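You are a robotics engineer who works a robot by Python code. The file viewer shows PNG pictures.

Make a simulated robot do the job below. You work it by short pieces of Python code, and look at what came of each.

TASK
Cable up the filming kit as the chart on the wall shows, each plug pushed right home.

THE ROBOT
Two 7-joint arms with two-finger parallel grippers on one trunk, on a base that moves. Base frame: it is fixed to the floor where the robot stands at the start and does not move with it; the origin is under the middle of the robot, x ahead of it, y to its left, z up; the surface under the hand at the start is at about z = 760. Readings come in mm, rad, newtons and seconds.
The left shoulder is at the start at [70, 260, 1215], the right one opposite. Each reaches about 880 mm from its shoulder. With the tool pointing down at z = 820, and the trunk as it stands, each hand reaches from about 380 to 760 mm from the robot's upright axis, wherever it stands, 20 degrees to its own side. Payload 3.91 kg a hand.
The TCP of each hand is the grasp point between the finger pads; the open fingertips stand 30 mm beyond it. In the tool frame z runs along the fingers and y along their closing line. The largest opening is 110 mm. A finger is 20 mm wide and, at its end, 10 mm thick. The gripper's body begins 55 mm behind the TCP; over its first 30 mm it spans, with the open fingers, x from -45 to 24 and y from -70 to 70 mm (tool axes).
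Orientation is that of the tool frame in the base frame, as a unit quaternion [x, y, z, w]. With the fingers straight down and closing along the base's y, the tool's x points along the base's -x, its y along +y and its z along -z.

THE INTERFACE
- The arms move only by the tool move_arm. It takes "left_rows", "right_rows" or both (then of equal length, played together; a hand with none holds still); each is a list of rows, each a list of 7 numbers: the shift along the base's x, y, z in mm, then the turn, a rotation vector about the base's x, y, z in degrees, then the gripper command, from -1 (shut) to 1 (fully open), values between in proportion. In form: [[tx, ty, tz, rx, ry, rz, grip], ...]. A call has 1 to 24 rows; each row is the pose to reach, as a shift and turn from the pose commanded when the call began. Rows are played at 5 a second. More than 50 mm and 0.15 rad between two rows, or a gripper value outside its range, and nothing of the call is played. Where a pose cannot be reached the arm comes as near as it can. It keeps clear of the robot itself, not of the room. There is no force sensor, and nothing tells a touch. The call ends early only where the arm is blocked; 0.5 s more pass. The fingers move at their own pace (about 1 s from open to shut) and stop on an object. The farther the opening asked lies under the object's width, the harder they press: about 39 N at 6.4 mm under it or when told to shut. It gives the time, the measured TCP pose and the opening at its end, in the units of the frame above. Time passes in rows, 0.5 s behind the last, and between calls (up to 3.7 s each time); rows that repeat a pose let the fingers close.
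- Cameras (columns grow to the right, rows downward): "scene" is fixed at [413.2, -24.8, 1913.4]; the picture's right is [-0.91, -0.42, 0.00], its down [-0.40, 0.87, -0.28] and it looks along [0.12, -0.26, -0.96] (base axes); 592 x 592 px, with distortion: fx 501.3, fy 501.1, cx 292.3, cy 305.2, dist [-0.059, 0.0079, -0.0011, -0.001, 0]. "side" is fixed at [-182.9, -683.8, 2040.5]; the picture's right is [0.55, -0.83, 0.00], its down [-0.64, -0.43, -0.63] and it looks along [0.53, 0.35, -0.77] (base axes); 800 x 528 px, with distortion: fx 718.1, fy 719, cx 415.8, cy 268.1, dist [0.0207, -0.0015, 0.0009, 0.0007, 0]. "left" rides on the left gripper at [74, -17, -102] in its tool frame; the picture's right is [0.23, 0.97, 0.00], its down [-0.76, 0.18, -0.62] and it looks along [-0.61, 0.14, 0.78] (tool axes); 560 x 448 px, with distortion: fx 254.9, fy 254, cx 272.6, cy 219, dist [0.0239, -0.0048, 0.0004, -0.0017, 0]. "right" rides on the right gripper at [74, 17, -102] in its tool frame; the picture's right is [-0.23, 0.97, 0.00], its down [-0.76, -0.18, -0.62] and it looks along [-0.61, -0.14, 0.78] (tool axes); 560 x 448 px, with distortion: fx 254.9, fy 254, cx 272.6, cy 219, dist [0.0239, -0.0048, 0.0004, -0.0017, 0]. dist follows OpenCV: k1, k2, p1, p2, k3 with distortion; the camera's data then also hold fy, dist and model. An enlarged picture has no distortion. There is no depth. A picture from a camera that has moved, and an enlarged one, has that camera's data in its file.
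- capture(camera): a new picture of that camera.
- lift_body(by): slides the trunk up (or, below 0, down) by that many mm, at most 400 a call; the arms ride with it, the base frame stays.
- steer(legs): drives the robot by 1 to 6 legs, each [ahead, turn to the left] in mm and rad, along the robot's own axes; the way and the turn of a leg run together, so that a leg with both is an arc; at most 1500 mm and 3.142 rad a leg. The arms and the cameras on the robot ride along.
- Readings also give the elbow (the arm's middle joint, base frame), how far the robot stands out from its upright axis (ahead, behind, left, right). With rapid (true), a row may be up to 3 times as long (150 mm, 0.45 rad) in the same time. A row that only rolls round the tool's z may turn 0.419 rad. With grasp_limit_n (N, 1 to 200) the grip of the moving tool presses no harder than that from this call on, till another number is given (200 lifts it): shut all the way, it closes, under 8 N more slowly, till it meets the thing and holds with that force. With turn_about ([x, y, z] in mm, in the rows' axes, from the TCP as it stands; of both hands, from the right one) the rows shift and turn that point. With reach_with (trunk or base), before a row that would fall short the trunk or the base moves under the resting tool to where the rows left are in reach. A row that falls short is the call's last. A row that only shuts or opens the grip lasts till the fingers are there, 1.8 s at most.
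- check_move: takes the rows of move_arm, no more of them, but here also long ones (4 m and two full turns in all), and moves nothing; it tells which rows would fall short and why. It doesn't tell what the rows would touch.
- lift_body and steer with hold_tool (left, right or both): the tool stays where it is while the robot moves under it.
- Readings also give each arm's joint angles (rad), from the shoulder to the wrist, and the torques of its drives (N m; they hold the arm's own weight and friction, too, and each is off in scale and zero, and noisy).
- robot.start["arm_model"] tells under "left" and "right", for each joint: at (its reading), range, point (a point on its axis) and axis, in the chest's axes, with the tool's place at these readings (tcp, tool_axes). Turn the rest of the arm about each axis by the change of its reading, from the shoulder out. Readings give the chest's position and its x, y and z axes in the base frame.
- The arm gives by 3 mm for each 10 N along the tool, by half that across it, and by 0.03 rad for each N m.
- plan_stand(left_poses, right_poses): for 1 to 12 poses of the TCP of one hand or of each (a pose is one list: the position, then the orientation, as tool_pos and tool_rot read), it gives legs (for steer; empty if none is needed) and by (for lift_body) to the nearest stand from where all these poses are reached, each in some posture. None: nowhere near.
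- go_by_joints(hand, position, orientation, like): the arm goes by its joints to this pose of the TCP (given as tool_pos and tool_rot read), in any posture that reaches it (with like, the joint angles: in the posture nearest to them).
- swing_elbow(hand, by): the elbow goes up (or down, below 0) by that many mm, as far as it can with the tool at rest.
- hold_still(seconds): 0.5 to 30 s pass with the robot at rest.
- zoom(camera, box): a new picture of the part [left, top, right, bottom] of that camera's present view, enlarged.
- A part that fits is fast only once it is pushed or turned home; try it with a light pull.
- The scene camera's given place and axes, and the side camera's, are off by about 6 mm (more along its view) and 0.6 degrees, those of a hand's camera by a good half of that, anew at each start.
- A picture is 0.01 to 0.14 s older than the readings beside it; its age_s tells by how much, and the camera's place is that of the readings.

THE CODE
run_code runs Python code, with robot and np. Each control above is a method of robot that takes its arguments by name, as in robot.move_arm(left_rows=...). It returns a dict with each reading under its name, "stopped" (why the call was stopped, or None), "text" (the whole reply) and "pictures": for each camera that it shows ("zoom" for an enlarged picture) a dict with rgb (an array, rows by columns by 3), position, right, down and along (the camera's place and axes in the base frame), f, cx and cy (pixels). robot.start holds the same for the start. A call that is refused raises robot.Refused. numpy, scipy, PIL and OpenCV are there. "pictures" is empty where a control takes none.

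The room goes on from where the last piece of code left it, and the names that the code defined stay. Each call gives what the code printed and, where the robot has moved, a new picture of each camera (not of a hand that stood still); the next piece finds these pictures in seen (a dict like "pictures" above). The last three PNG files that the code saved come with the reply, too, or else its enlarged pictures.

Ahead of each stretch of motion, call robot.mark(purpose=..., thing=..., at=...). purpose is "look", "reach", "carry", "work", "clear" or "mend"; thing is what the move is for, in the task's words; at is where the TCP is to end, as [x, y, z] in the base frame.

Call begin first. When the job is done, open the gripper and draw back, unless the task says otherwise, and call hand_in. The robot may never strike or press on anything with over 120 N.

Request:
begin()

```text
The code runs in /workdir/runs/start0.
time_s: 0.0
left_tool_pos: [313.1, -54.3, 1100.6]
left_tool_rot: [0.0, 1.0, 0.001, 0.0]
left_gripper_width: 109.9
left_joint angles: [2.21, -0.145, -1.621, 2.054, -1.119, 0.482, -2.416]
left_joint torques: [15.3, 6.73, 6.73, -3.49, 0.0, 0.0, 0.01]
left_elbow: [365.7, 175.6, 1433.2]
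right_tool_pos: [391.0, -519.1, 1193.0]
right_tool_rot: [0.0, 1.0, 0.0, -0.001]
right_gripper_width: 109.8
right_joint angles: [-0.15, 2.327, 0.183, 1.862, -1.29, 0.7, 2.098]
right_joint torques: [11.39, 14.85, 4.32, -4.11, 0.06, 0.09, 0.06]
right_elbow: [140.3, -531.0, 1470.9]
trunk travel left (down, up): [-725.0, 215.0]
robot x, y, heading: [-2.6, -1.1, -0.0]
stands out: [451.0, 284.0, 324.0, 613.0]
chest position: [-0.8, 0.4, 1215.2]
chest axes: [[1.0, 0.0, -0.0001], [0.0, 1.0, 0.0003], [0.0001, -0.0003, 1.0]]
at 0 s; pictures: scene, right, left, side
```

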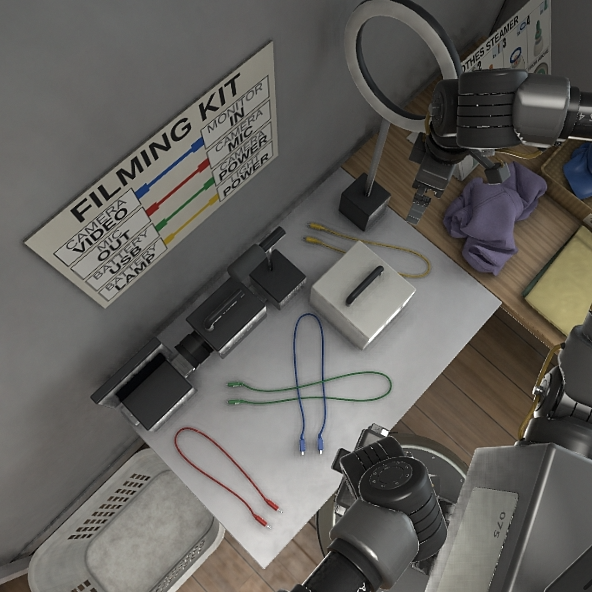

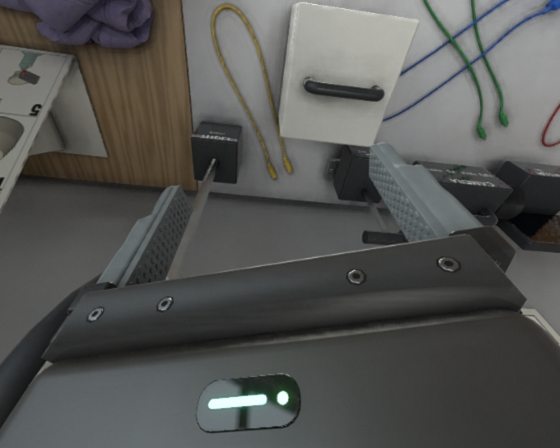

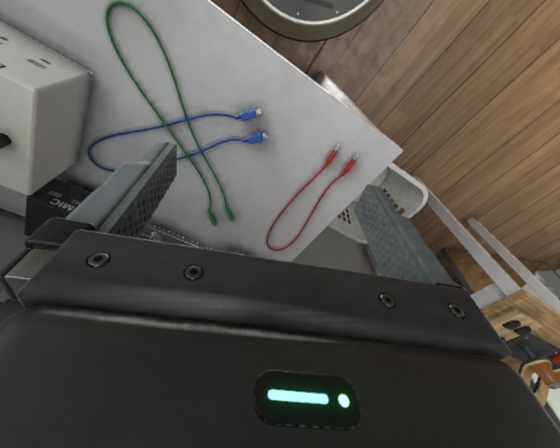

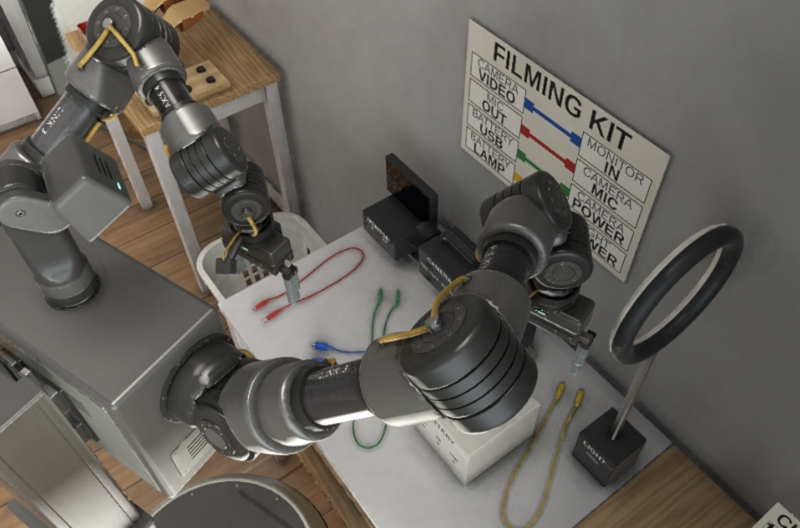

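```python
import numpy as np, cv2, json
from PIL import Image
print(robot.start.keys())
for k,v in robot.start['pictures'].items():
    print(k,{a:b for a,b in v.items() if a!='rgb'})
print(robot.start['arm_model'])
z=robot.zoom(camera='scene',box=[10,30,290,310])
print({a:b for a,b in z['pictures']['zoom'].items() if a!='rgb'}, z['pictures']['zoom']['rgb'].shape)
z=robot.zoom(camera='side',box=[450,10,690,290])
z=robot.zoom(camera='scene',box=[80,160,440,520])
```

```text
dict_keys(['stopped', 'text', 'time_s', 'left_tool_pos', 'left_tool_rot', 'left_gripper_width', 'left_joint angles', 'left_joint torques', 'left_elbow', 'right_tool_pos', 'right_tool_rot', 'right_gripper_width', 'right_joint angles', 'right_joint torques', 'right_elbow', 'trunk travel left (down, up)', 'robot x, y, heading', 'stands out', 'chest position', 'chest axes', 'pictures', 'arm_model'])
scene {'position': array([ 413.2,  -24.8, 1913.4]), 'right': array([-0.9084, -0.4181,  0.    ]), 'down': array([-0.4008,  0.8709, -0.2845]), 'along': array([ 0.1189, -0.2584, -0.9587]), 'f': 501.3, 'cx': 292.3, 'cy': 305.2, 'fy': 501.1, 'dist': array([-0.059 ,  0.0079, -0.0011, -0.001 ,  0.    ]), 'model': 'radial', 'age_s': 0.066}
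right {'position': array([ 317. , -502.5, 1293.9]), 'right': array([0.227 , 0.9739, 0.0014]), 'down': array([ 0.7612, -0.1783,  0.6236]), 'along': array([ 0.6075, -0.1405, -0.7818]), 'f': 254.9, 'cx': 272.6, 'cy': 219.0, 'fy': 254.0, 'dist': array([ 0.0239, -0.0048,  0.0004, -0.0017,  0.    ]), 'model': 'radial', 'age_s': 0.024}
left {'position': array([ 237.6,  -71.4, 1201.8]), 'right': array([-2.277e-01,  9.738e-01, -6.000e-04]), 'down': array([0.7614, 0.1785, 0.6232]), 'along': array([ 0.607 ,  0.1414, -0.782 ]), 'f': 254.9, 'cx': 272.6, 'cy': 219.0, 'fy': 254.0, 'dist': array([ 0.0239, -0.0048,  0.0004, -0.0017,  0.    ]), 'model': 'radial', 'age_s': 0.042}
side {'position': array([-182.9, -683.8, 2040.5]), 'right': array([ 0.5538, -0.8326,  0.    ]), 'down': array([-0.6446, -0.4287, -0.633 ]), 'along': array([ 0.5271,  0.3506, -0.7742]), 'f': 718.1, 'cx': 415.8, 'cy': 268.1, 'fy': 719.0, 'dist': array([ 0.0207, -0.0015,  0.0009,  0.0007,  0.    ]), 'model': 'radial', 'age_s': 0.076}
{'left': {'at': [2.20959, -0.14573, -1.62211, 2.05478, -1.11876, 0.48119, -2.41536], 'range': [[-1.15192, 2.96706], [-0.40143, 2.56563], [-2.56563, 2.56563], [0.03491, 2.51327], [-1.46608, 1.46608], [-2.00713, 2.00713], [-3.00197, 3.00197]], 'point': [[69.8, 188.1, 0.0], [69.8, 260.5, 0.0], [160.0, 244.0, 67.0], [367.7, 174.9, 219.3], [284.9, -30.6, 143.8], [311.8, -54.4, 75.1], [311.8, -54.4, 20.1]], 'axis': [[0.0, -1.0, 0.0003], [-0.5963, 0.0002, 0.8028], [-0.7943, 0.145, -0.59], [0.6015, 0.0506, -0.7973], [-0.6631, 0.5882, -0.4629], [0.6635, 0.7481, 0.0002], [-0.0002, 0.0, 1.0]], 'slides': [False, False, False, False, False, False, False], 'tcp': [311.8, -54.4, -114.9], 'tool_axes': [[-1.0, -0.0007, -0.0002], [-0.0007, 1.0, 0.0], [0.0002, 0.0, -1.0]]}, 'right': {'at': [-0.1508, 2.32652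, 0.18239, 1.86314, -1.28997, 0.70005, 2.09771], 'range': [[-1.15192, 2.96706], [-0.40143, 2.56563], [-2.56563, 2.56563], [0.03491, 2.51327], [-1.46608, 1.46608], [-2.00713, 2.00713], [-3.00197, 3.00197]], 'point': [[69.8, -187.5, 0.1], [69.8, -259.8, 0.1], [81.5, -342.4, 77.1], [139.6, -531.3, 256.2], [365.1, -475.5, 227.1], [390.2, -518.7, 167.8], [390.2, -518.7, 112.8]], 'axis': [[0.0, -1.0, 0.0003], [-0.9887, 0.0, 0.1502], [0.103, -0.7276, 0.6782], [-0.0719, 0.6746, 0.7347], [0.3845, -0.6609, 0.6445], [0.8644, 0.5028, 0.0], [0.0001, -0.0002, -1.0]], 'slides': [False, False, False, False, False, False, False], 'tcp': [390.2, -518.7, -22.2], 'tool_axes': [[-1.0, 0.0, -0.0001], [0.0, 1.0, -0.0002], [0.0001, -0.0002, -1.0]]}}
{'position': array([ 413.2,  -24.8, 1913.4]), 'right': array([-0.9084, -0.4181,  0.    ]), 'down': array([-0.4008,  0.8709, -0.2845]), 'along': array([ 0.1189, -0.2584, -0.9587]), 'f': 1025.4, 'cx': 596.3, 'cy': 581.5, 'age_s': 0.066} (592, 592, 3)
at 0 s; pictures: 002_zoom.png, 003_zoom.png, 004_zoom.png
```

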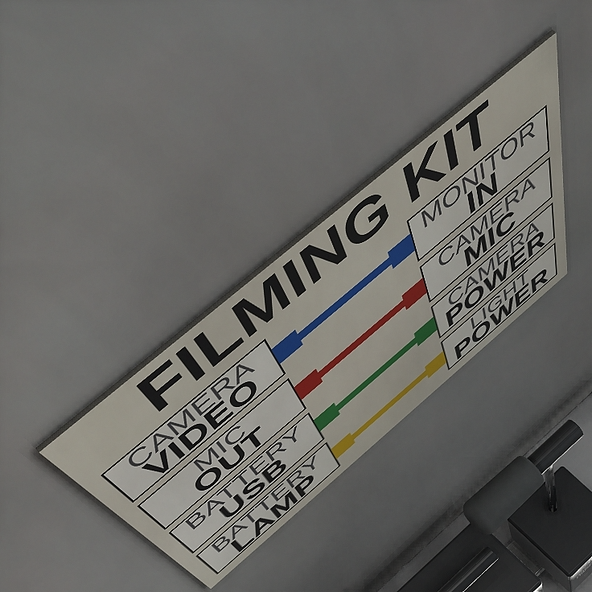

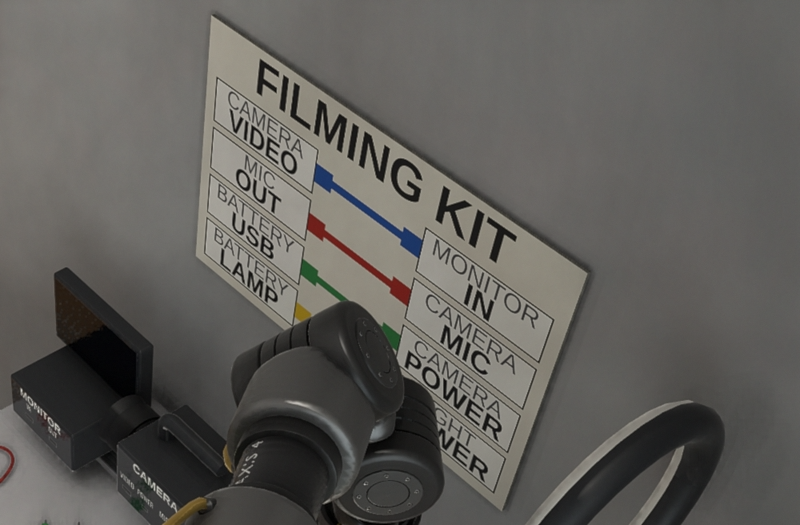

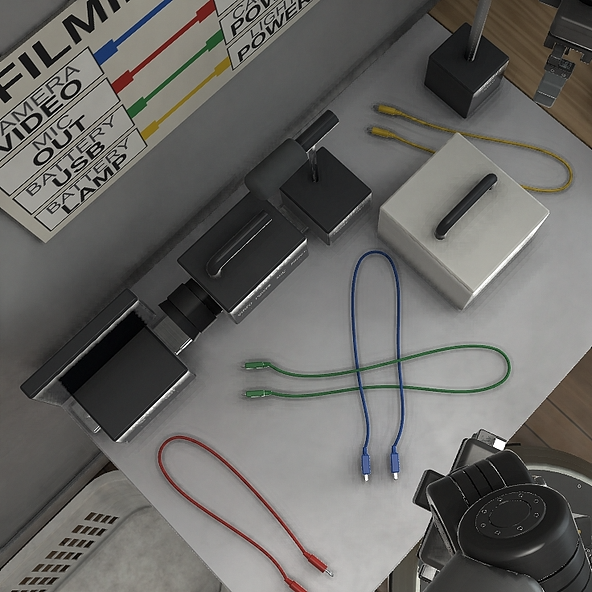

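```python
from scipy.spatial.transform import Rotation as Rot
import os
def cam_R(c): 
    R=np.array([c['right'],c['down'],c['along']],float)
    u,s,vt=np.linalg.svd(R); return u@vt
def K_of(c): return np.array([[c['f'],0,c['cx']],[0,c.get('fy',c['f']),c['cy']],[0,0,1.]])
def dist_of(c): return np.array(c.get('dist',np.zeros(5)),float)
def proj(c,P):
    P=np.atleast_2d(np.array(P,float)); X=(P-c['position'])@cam_R(c).T
    x=X[:,0]/X[:,2]; y=X[:,1]/X[:,2]; k1,k2,p1,p2,k3=dist_of(c); r2=x*x+y*y
    d=1+k1*r2+k2*r2*r2+k3*r2**3
    xd=x*d+2*p1*x*y+p2*(r2+2*x*x); yd=y*d+p1*(r2+2*y*y)+2*p2*x*y
    K=K_of(c); return np.stack([K[0,0]*xd+K[0,2],K[1,1]*yd+K[1,2]],1)
def ray(c,uv):
    p=cv2.undistortPoints(np.array([[uv]],float),K_of(c),dist_of(c))[0,0]
    d=np.array([p[0],p[1],1.])@cam_R(c); return d/np.linalg.norm(d)
def onz(c,uv,z):
    d=ray(c,uv); return c['position']+d*(z-c['position'][2])/d[2]
def onplane(c,uv,p0,n):
    d=ray(c,uv); n=np.array(n,float); return c['position']+d*((np.array(p0)-c['position'])@n)/(d@n)
def tri(obs):
    A=np.zeros((3,3));b=np.zeros(3)
    for c,uv in obs:
        d=ray(c,uv);M=np.eye(3)-np.outer(d,d);A+=M;b+=M@c['position']
    p=np.linalg.solve(A,b)
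    return p,[np.round(proj(c,p)[0]-uv,1) for c,uv in obs]
def save(name,img): Image.fromarray(np.ascontiguousarray(img).astype(np.uint8)).save(name)
def ortho(c,z,xr,yr,s=1.0,grid=50):
    # image: up=+x, left=+y
    xs=np.arange(xr[1],xr[0],-1/s); ys=np.arange(yr[1],yr[0],-1/s)
    X,Y=np.meshgrid(xs,ys,indexing='ij')
    uv=proj(c,np.stack([X.ravel(),Y.ravel(),np.full(X.size,z)],1)).reshape(*X.shape,2).astype(np.float32)
    im=cv2.remap(np.ascontiguousarray(c['rgb']),uv[...,0],uv[...,1],cv2.INTER_CUBIC)
    if grid:
        o=im.copy()
        for x in range(int(np.ceil(xr[0]/grid))*grid,int(xr[1]),grid):
            r=int((xr[1]-x)*s); cv2.line(o,(0,r),(im.shape[1],r),(255,255,0),1); cv2.putText(im,str(x),(2,r-2),0,0.4,(255,255,0),1); cv2.putText(o,str(x),(2,r-2),0,0.4,(255,255,0),1)
        for y in range(int(np.ceil(yr[0]/grid))*grid,int(yr[1]),grid):
            r=int((yr[1]-y)*s); cv2.line(o,(r,0),(r,im.shape[0]),(255,255,0),1); cv2.putText(im,str(y),(r+2,12),0,0.4,(255,255,0),1); cv2.putText(o,str(y),(r+2,12),0,0.4,(255,255,0),1)
        im=cv2.addWeighted(im,0.75,o,0.25,0)
    return im
def zoom(cam,box):
    return robot.zoom(camera=cam,box=[int(b) for b in box])['pictures']['zoom']
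S0=robot.start['pictures']
save('o1.png',ortho(S0['scene'],760,(100,1000),(-850,250),1.0))
save('o2.png',ortho(S0['right'],760,(100,1000),(-850,250),1.0))
save('o3.png',ortho(S0['left'],760,(100,1000),(-850,250),1.0))
```

```text
at 0 s; pictures: o1.png, o2.png, o3.png
```

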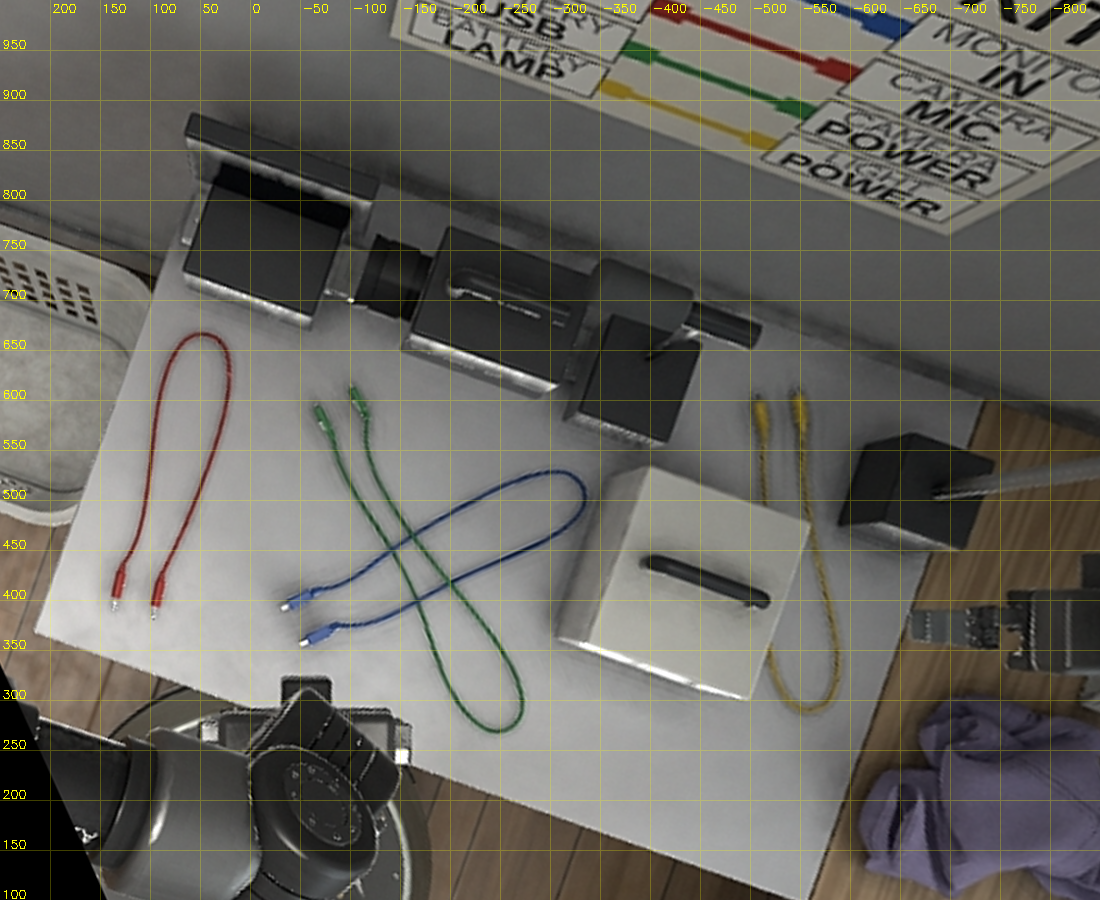

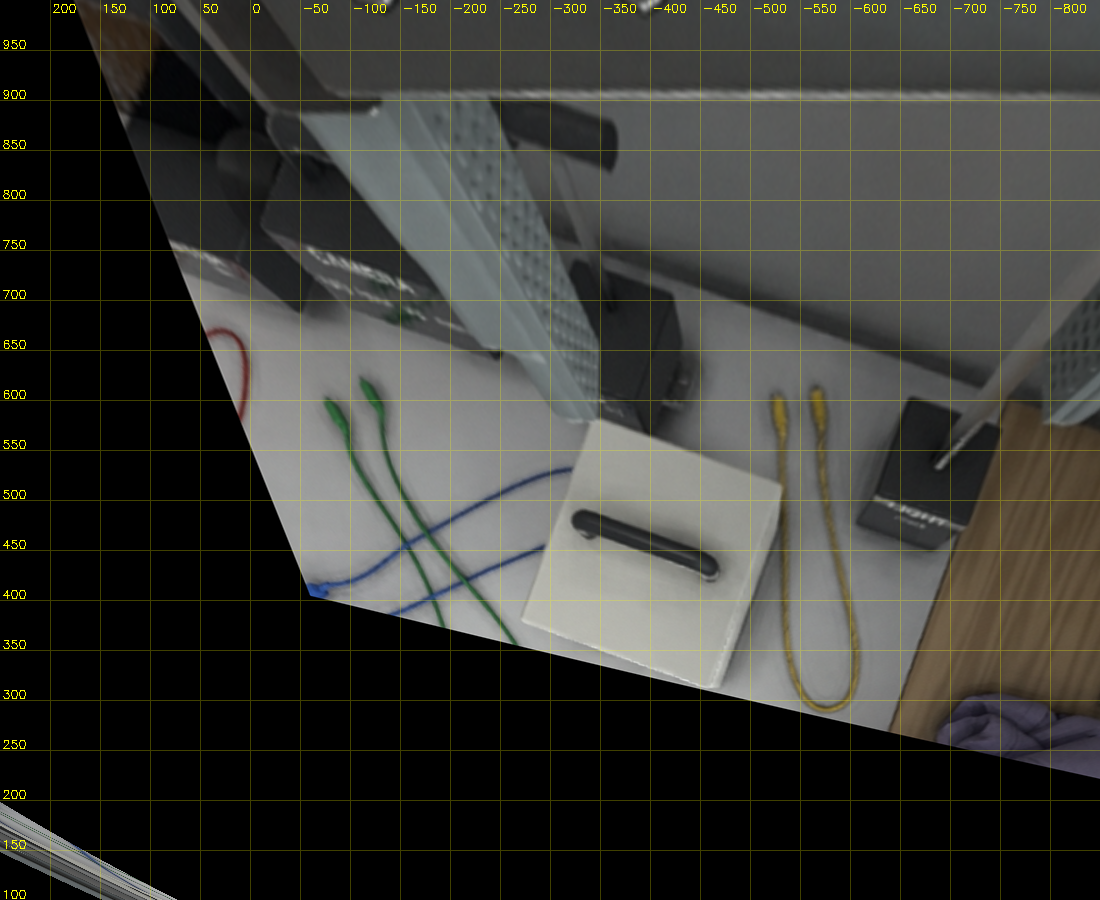

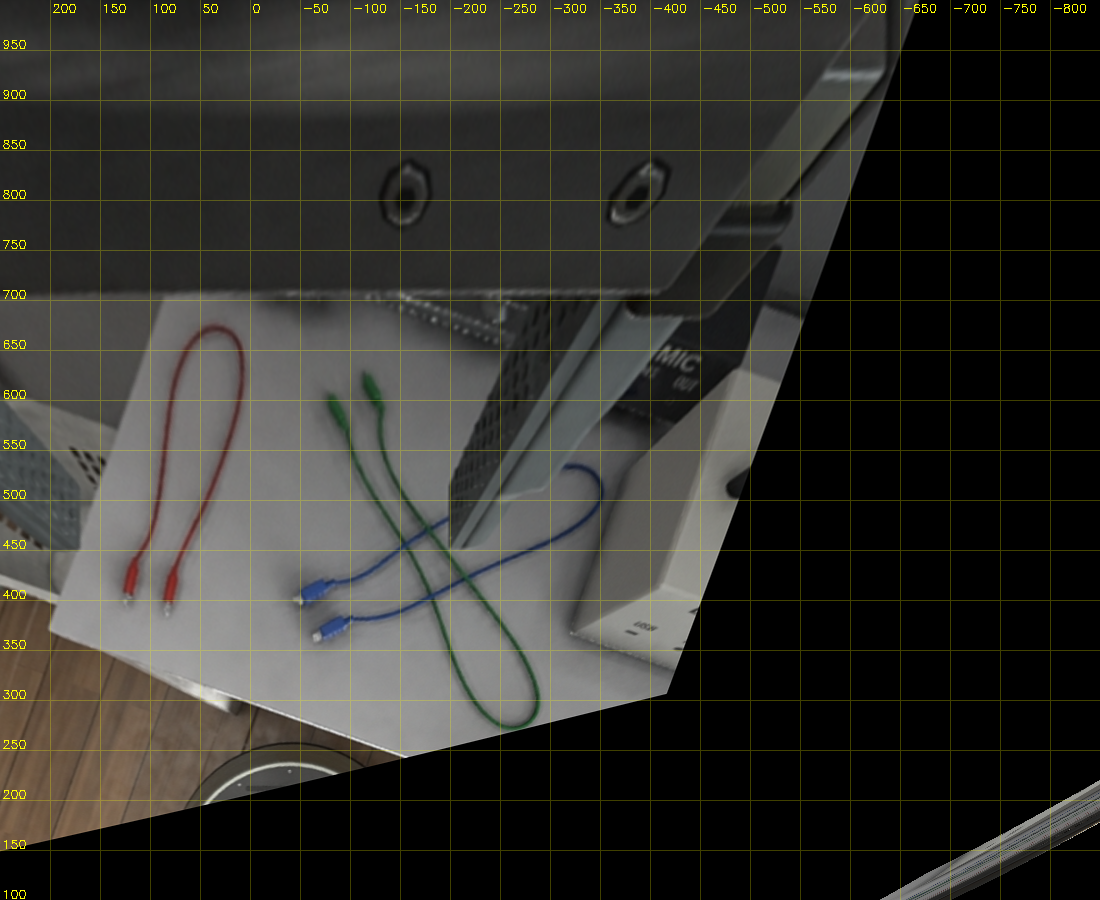

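```python
Z={}
Z['side_mon']=zoom('side',[345,185,478,300])
Z['side_bat']=zoom('side',[400,400,533,488])
Z['side_light']=zoom('side',[540,395,673,495])
```

```text
at 0 s; pictures: 005_zoom.png, 006_zoom.png, 007_zoom.png
```

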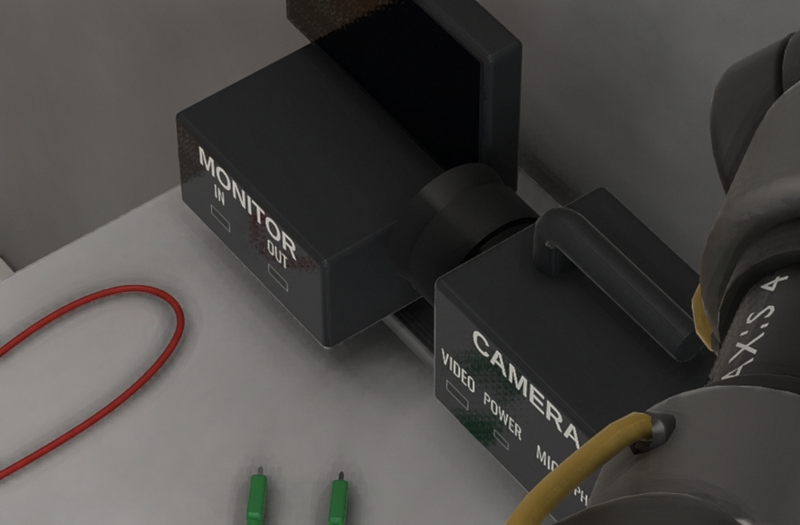

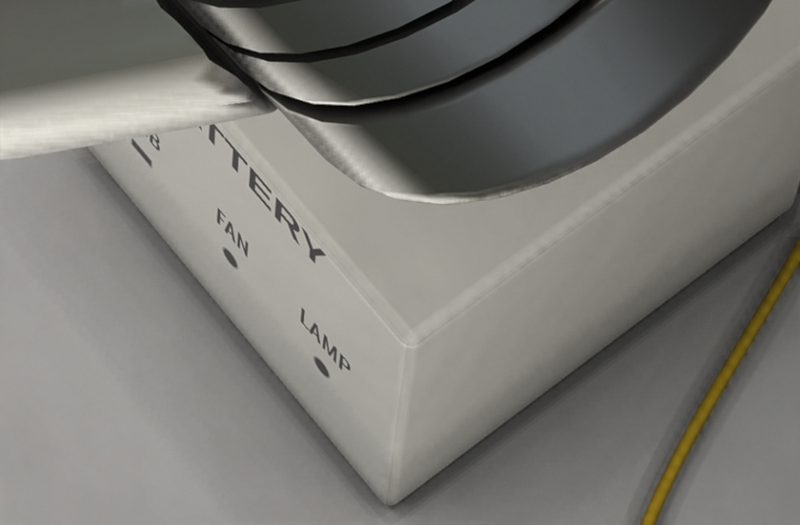

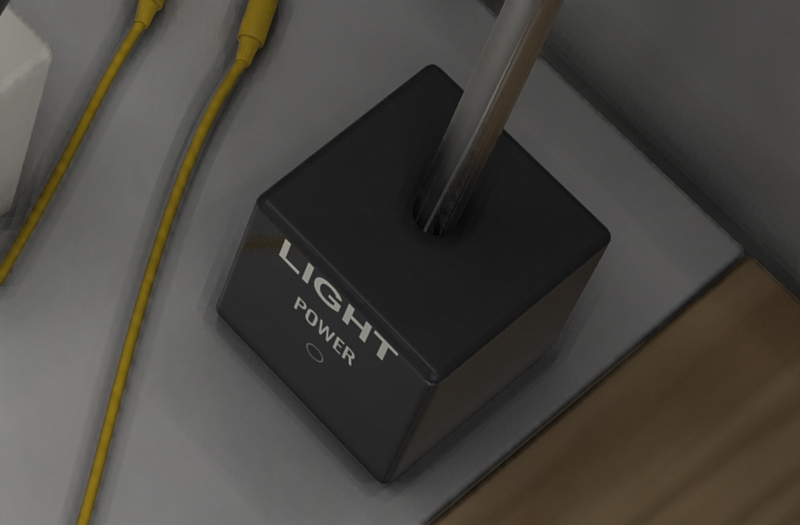

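```python
Z['sc_red']=zoom('scene',[220,465,319,564])
Z['sc_blue']=zoom('scene',[265,395,364,494])
Z['sc_green']=zoom('scene',[190,345,289,444])
```

```text
at 0 s; pictures: 008_zoom.png, 009_zoom.png, 010_zoom.png
```

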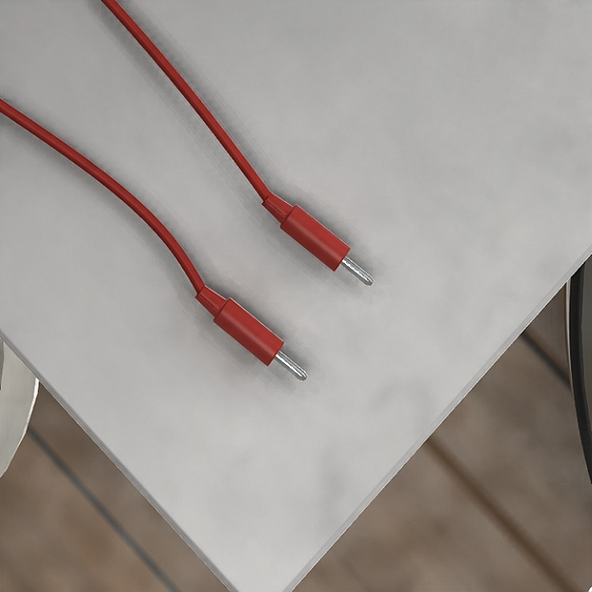

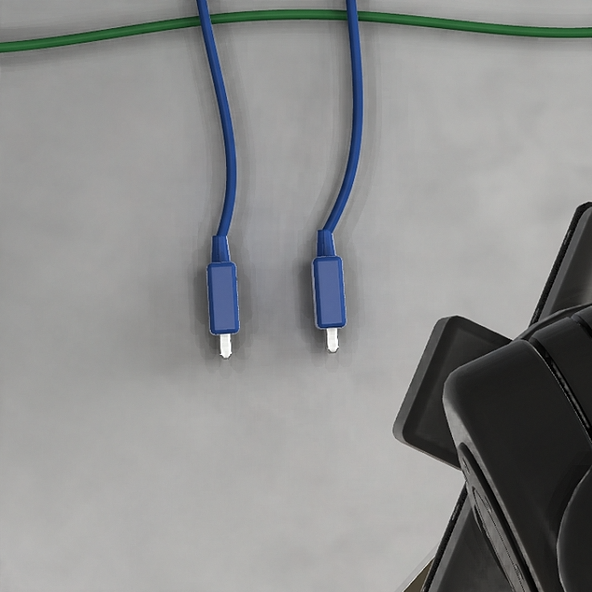

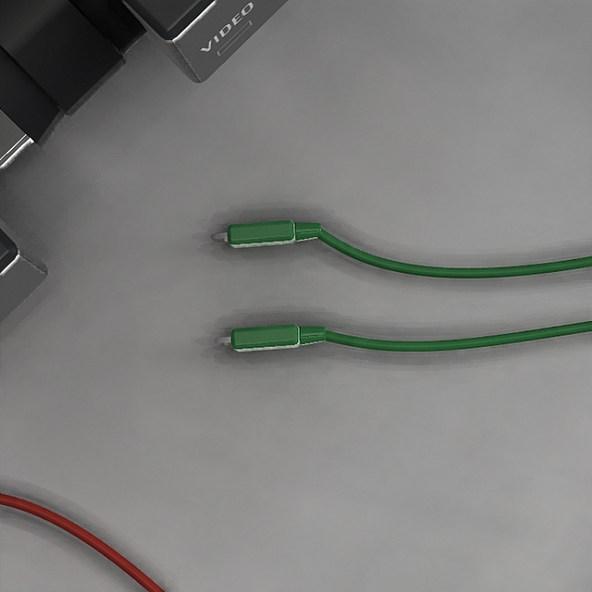

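```python
Z['r_light']=zoom('right',[170,100,310,212])
Z['r_cam']=zoom('right',[410,130,560,250])
Z['l_bat']=zoom('left',[0,20,125,120])
```

```text
at 0 s; pictures: 011_zoom.png, 012_zoom.png, 013_zoom.png
```

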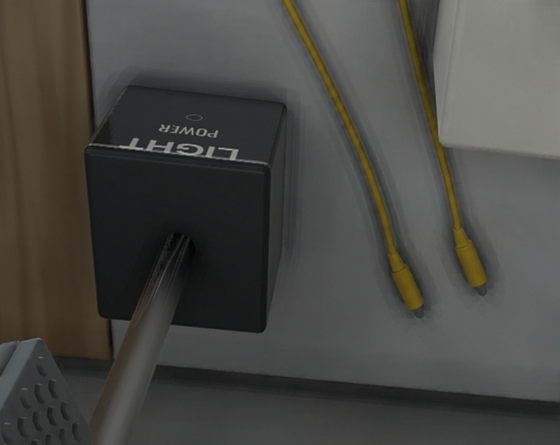

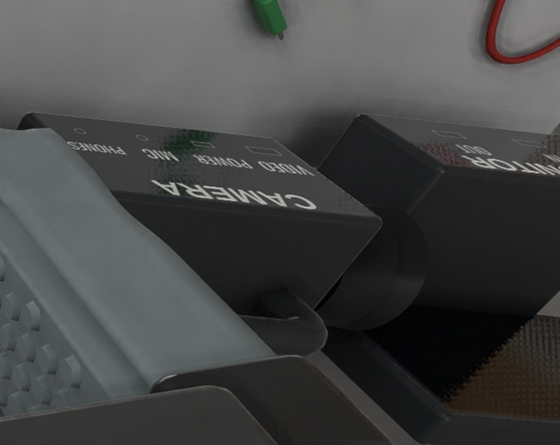

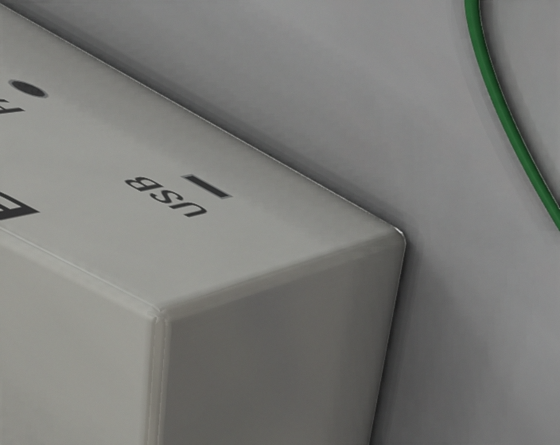

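```python
Z['l_blue']=zoom('left',[205,90,298,165])
Z['l_green']=zoom('left',[180,175,273,250])
Z['side_plugs']=zoom('side',[290,280,423,368])
```

```text
at 0 s; pictures: 014_zoom.png, 015_zoom.png, 016_zoom.png
```

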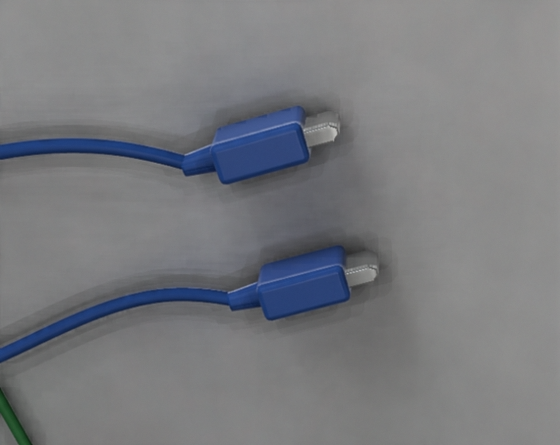

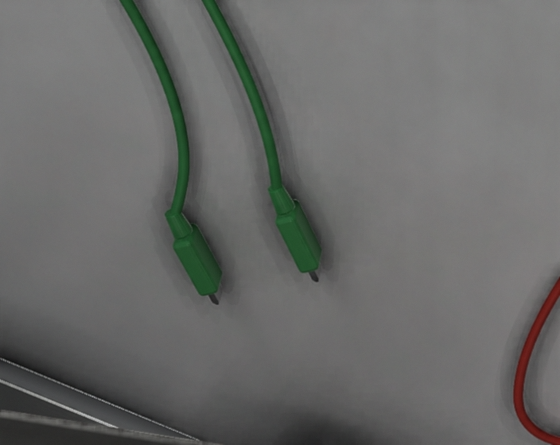

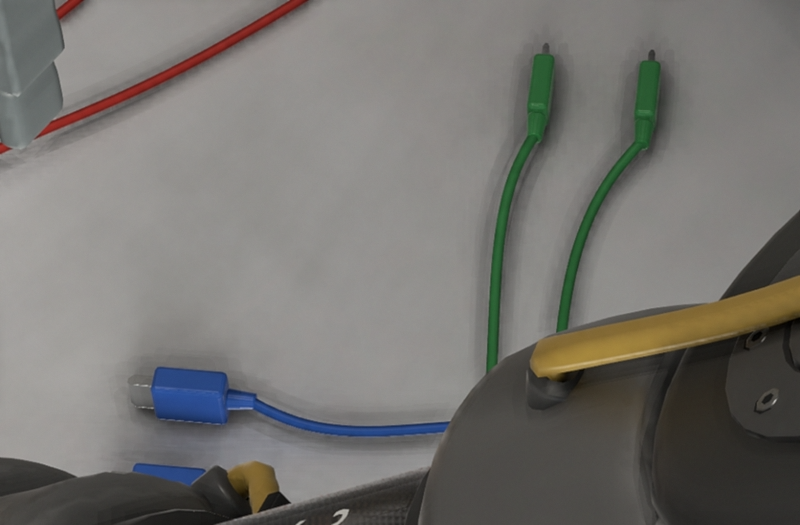

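```python
Z['r_green']=zoom('right',[450,85,543,160])
Z['r_yellow']=zoom('right',[235,125,328,200])
Z['sc_yellow']=zoom('scene',[280,190,379,289])
```

```text
at 0 s; pictures: 017_zoom.png, 018_zoom.png, 019_zoom.png
```

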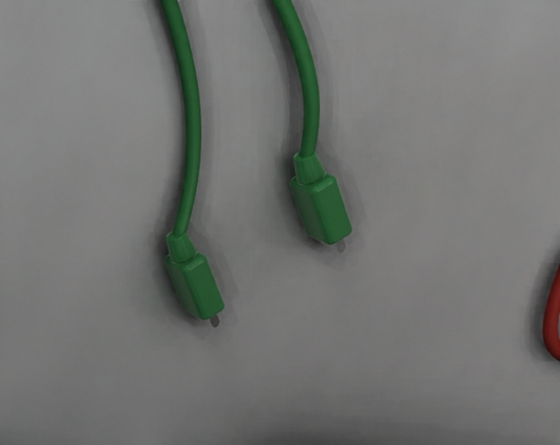

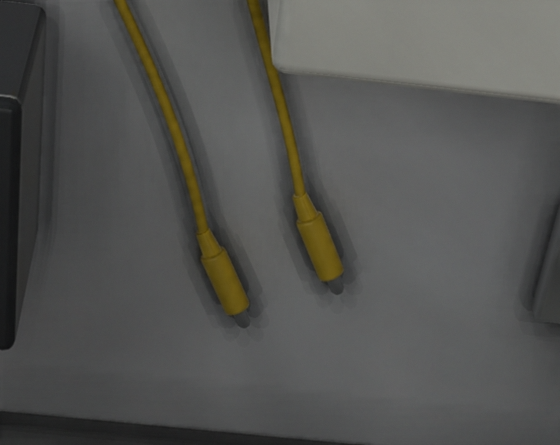

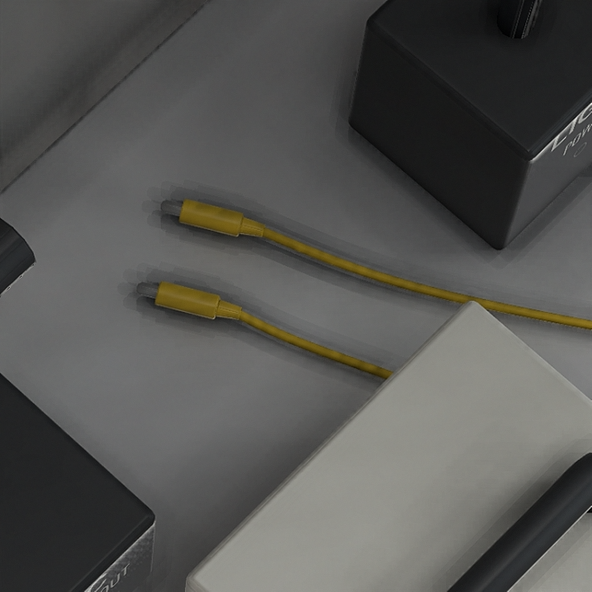

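```python
Z['sc_mic']=zoom('scene',[225,215,345,335])
Z['l_mic']=zoom('left',[0,150,125,250])
Z['r_mic']=zoom('right',[290,120,430,260])
```

```text
at 0 s; pictures: 020_zoom.png, 021_zoom.png, 022_zoom.png
```

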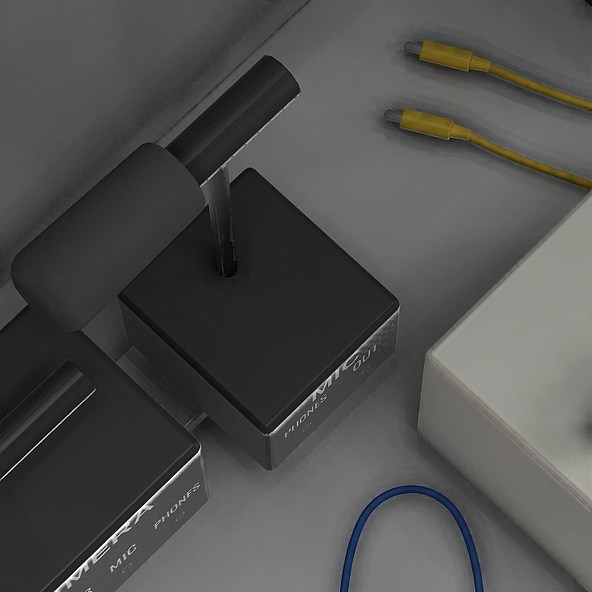

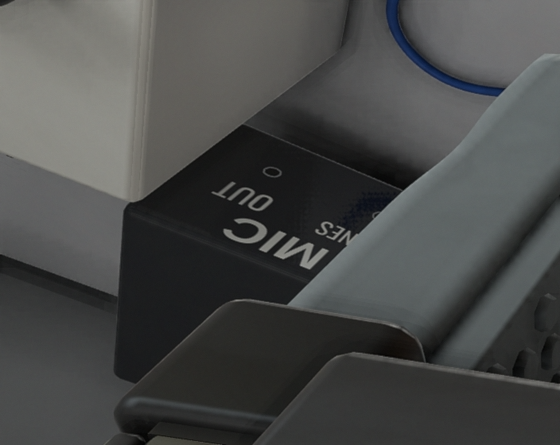

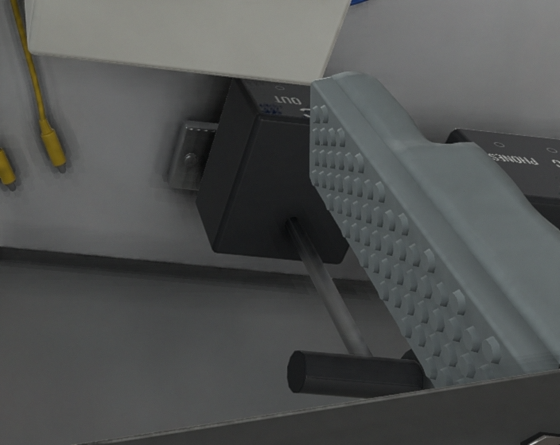

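```python
Z['sc_cam']=zoom('scene',[175,270,274,369])
Z['sc_mon']=zoom('scene',[88,330,198,440])
Z['sc_bat']=zoom('scene',[303,236,419,352])
```

```text
at 0 s; pictures: 023_zoom.png, 024_zoom.png, 025_zoom.png
```

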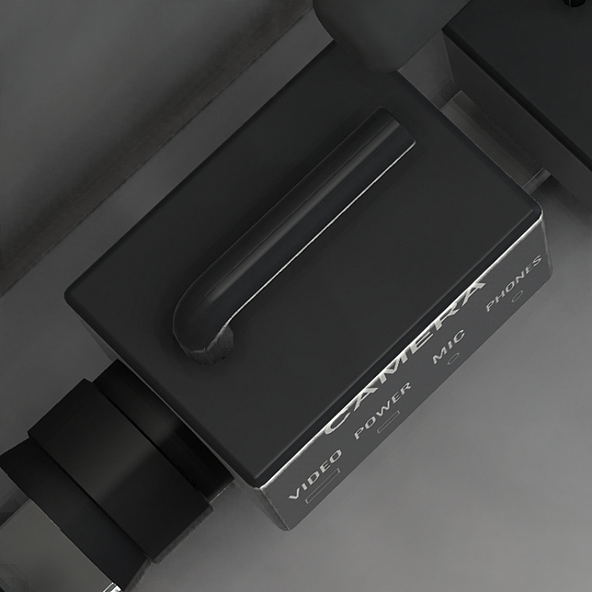

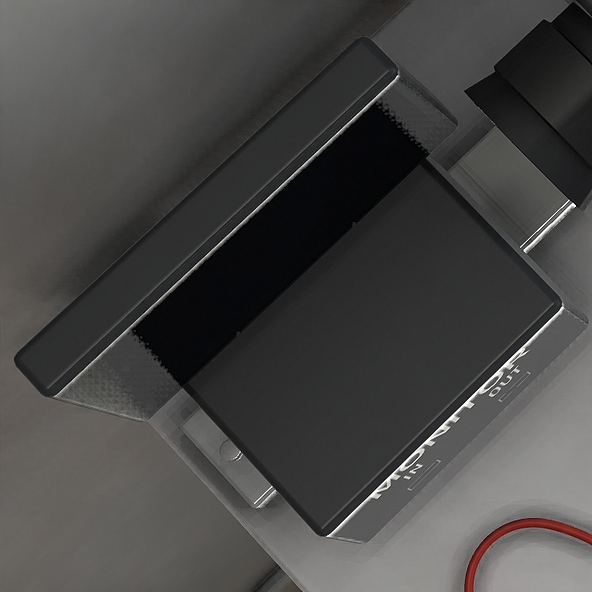

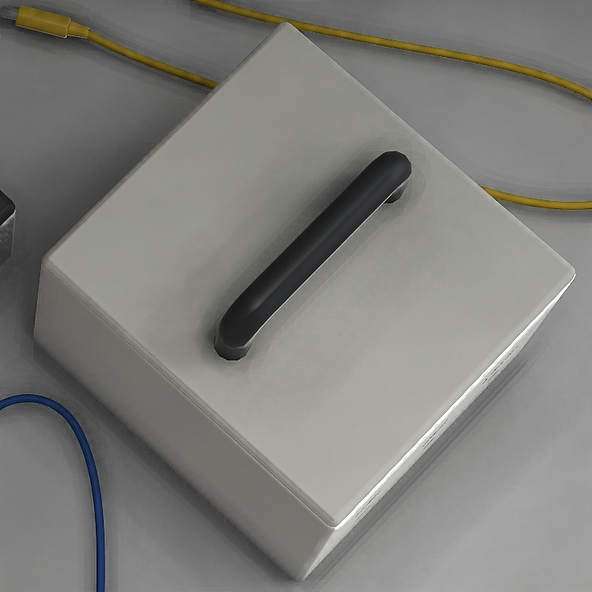

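```python
Z['side_lg']=zoom('side',[190,190,370,310])
Z['side_rg']=zoom('side',[490,270,670,390])
Z['sc_rg']=zoom('scene',[390,100,530,240])
```

```text
at 0 s; pictures: 026_zoom.png, 027_zoom.png, 028_zoom.png
```

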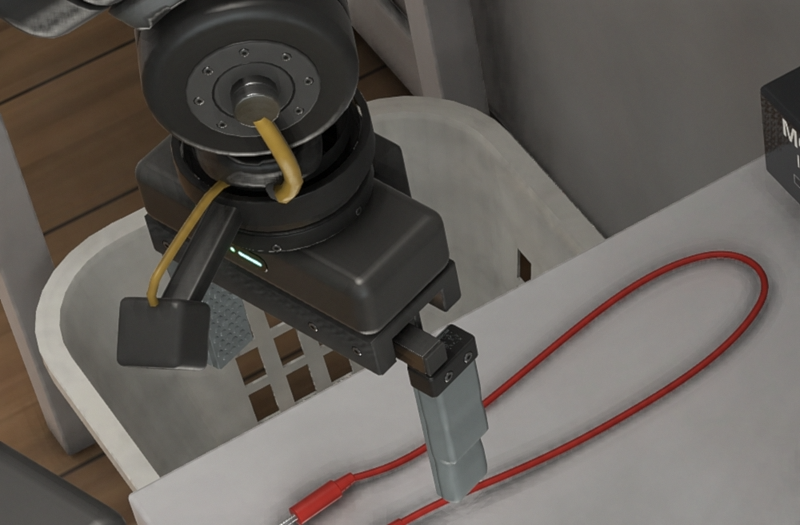

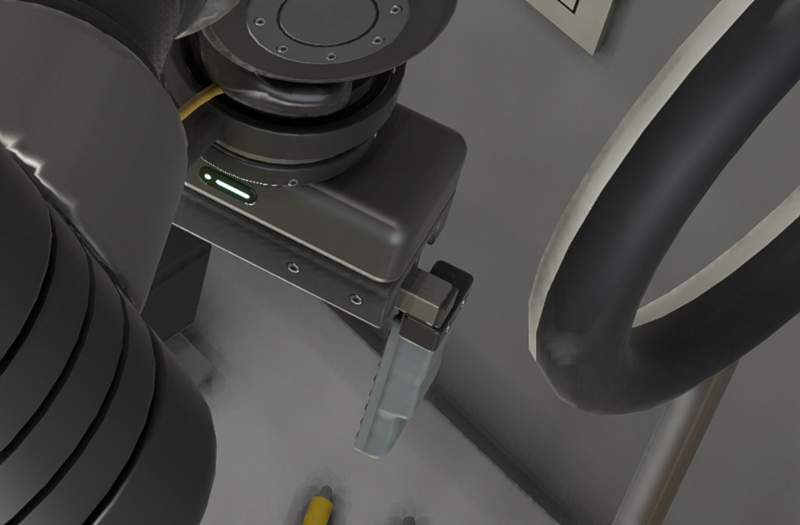

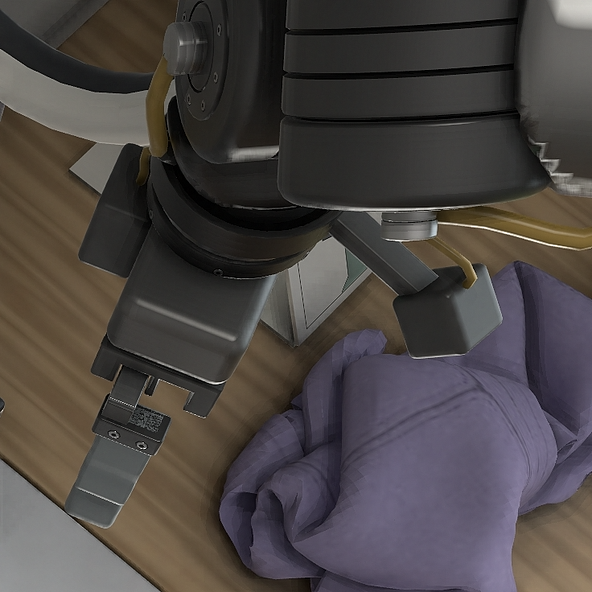

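```python
from scipy.optimize import least_squares
Z['l_red']=zoom('left',[300,125,393,200])
Z['side_red']=zoom('side',[225,255,358,343])
def camof(k): return {'sc':'scene','side':'side','l':'left','r':'right'}[k.split('_')[0]]
OBS={
'monIN':[('side_mon',(220,218)),('sc_mon',(424,475))],
'monOUT':[('side_mon',(278,279)),('sc_mon',(514,389)),('r_cam',(450,134))],
'camVID':[('side_mon',(457,395)),('sc_cam',(322,485)),('r_cam',(264,152))],
'camPOW':[('side_mon',(501,439)),('sc_cam',(388,422)),('r_cam',(203,145))],
'camMIC':[('sc_cam',(453,359)),('r_cam',(142,138))],
'camPH':[('sc_cam',(517,296)),('r_cam',(80,131))],
'micOUT':[('sc_mic',(366,369)),('l_mic',(272,172)),('r_mic',(280,88))],
'lightP':[('side_light',(315,352)),('r_light',(194,117))],
'batUSB':[('side_bat',(142,153)),('l_bat',(207,186))],
'batFAN':[('side_bat',(231,258)),('l_bat',(28,88))],
'G1t':[('sc_green',(215,342)),('l_green',(316,280)),('r_green',(341,250)),('side_plugs',(546,44))],
'G2t':[('sc_green',(210,237)),('l_green',(216,303)),('r_green',(215,325)),('side_plugs',(652,51))],
'G1b':[('sc_green',(326,333)),('l_green',(276,189)),('r_green',(305,156)),('side_plugs',(535,138))],
'G2b':[('sc_green',(320,230)),('l_green',(174,213)),('r_green',(179,236)),('side_plugs',(643,146))],
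'B1b':[('sc_blue',(220,236)),('l_blue',(231,300)),('side_plugs',(255,401))],
'B1t':[('sc_blue',(226,358)),('l_blue',(379,266)),('side_plugs',(129,391))],
'B2b':[('sc_blue',(325,230)),('l_blue',(185,165))],
'B2t':[('sc_blue',(333,351)),('l_blue',(340,126))],
'Y1t':[('sc_yellow',(137,289)),('r_yellow',(338,293)),('side_rg',(327,487))],
'Y1b':[('sc_yellow',(240,313)),('r_yellow',(301,196)),('side_light',(143,22))],
'Y2t':[('sc_yellow',(162,207)),('r_yellow',(245,326))],
'Y2b':[('sc_yellow',(264,231)),('r_yellow',(205,233)),('side_light',(242,65))],
}
```

```text
at 0 s; pictures: 029_zoom.png, 030_zoom.png
```

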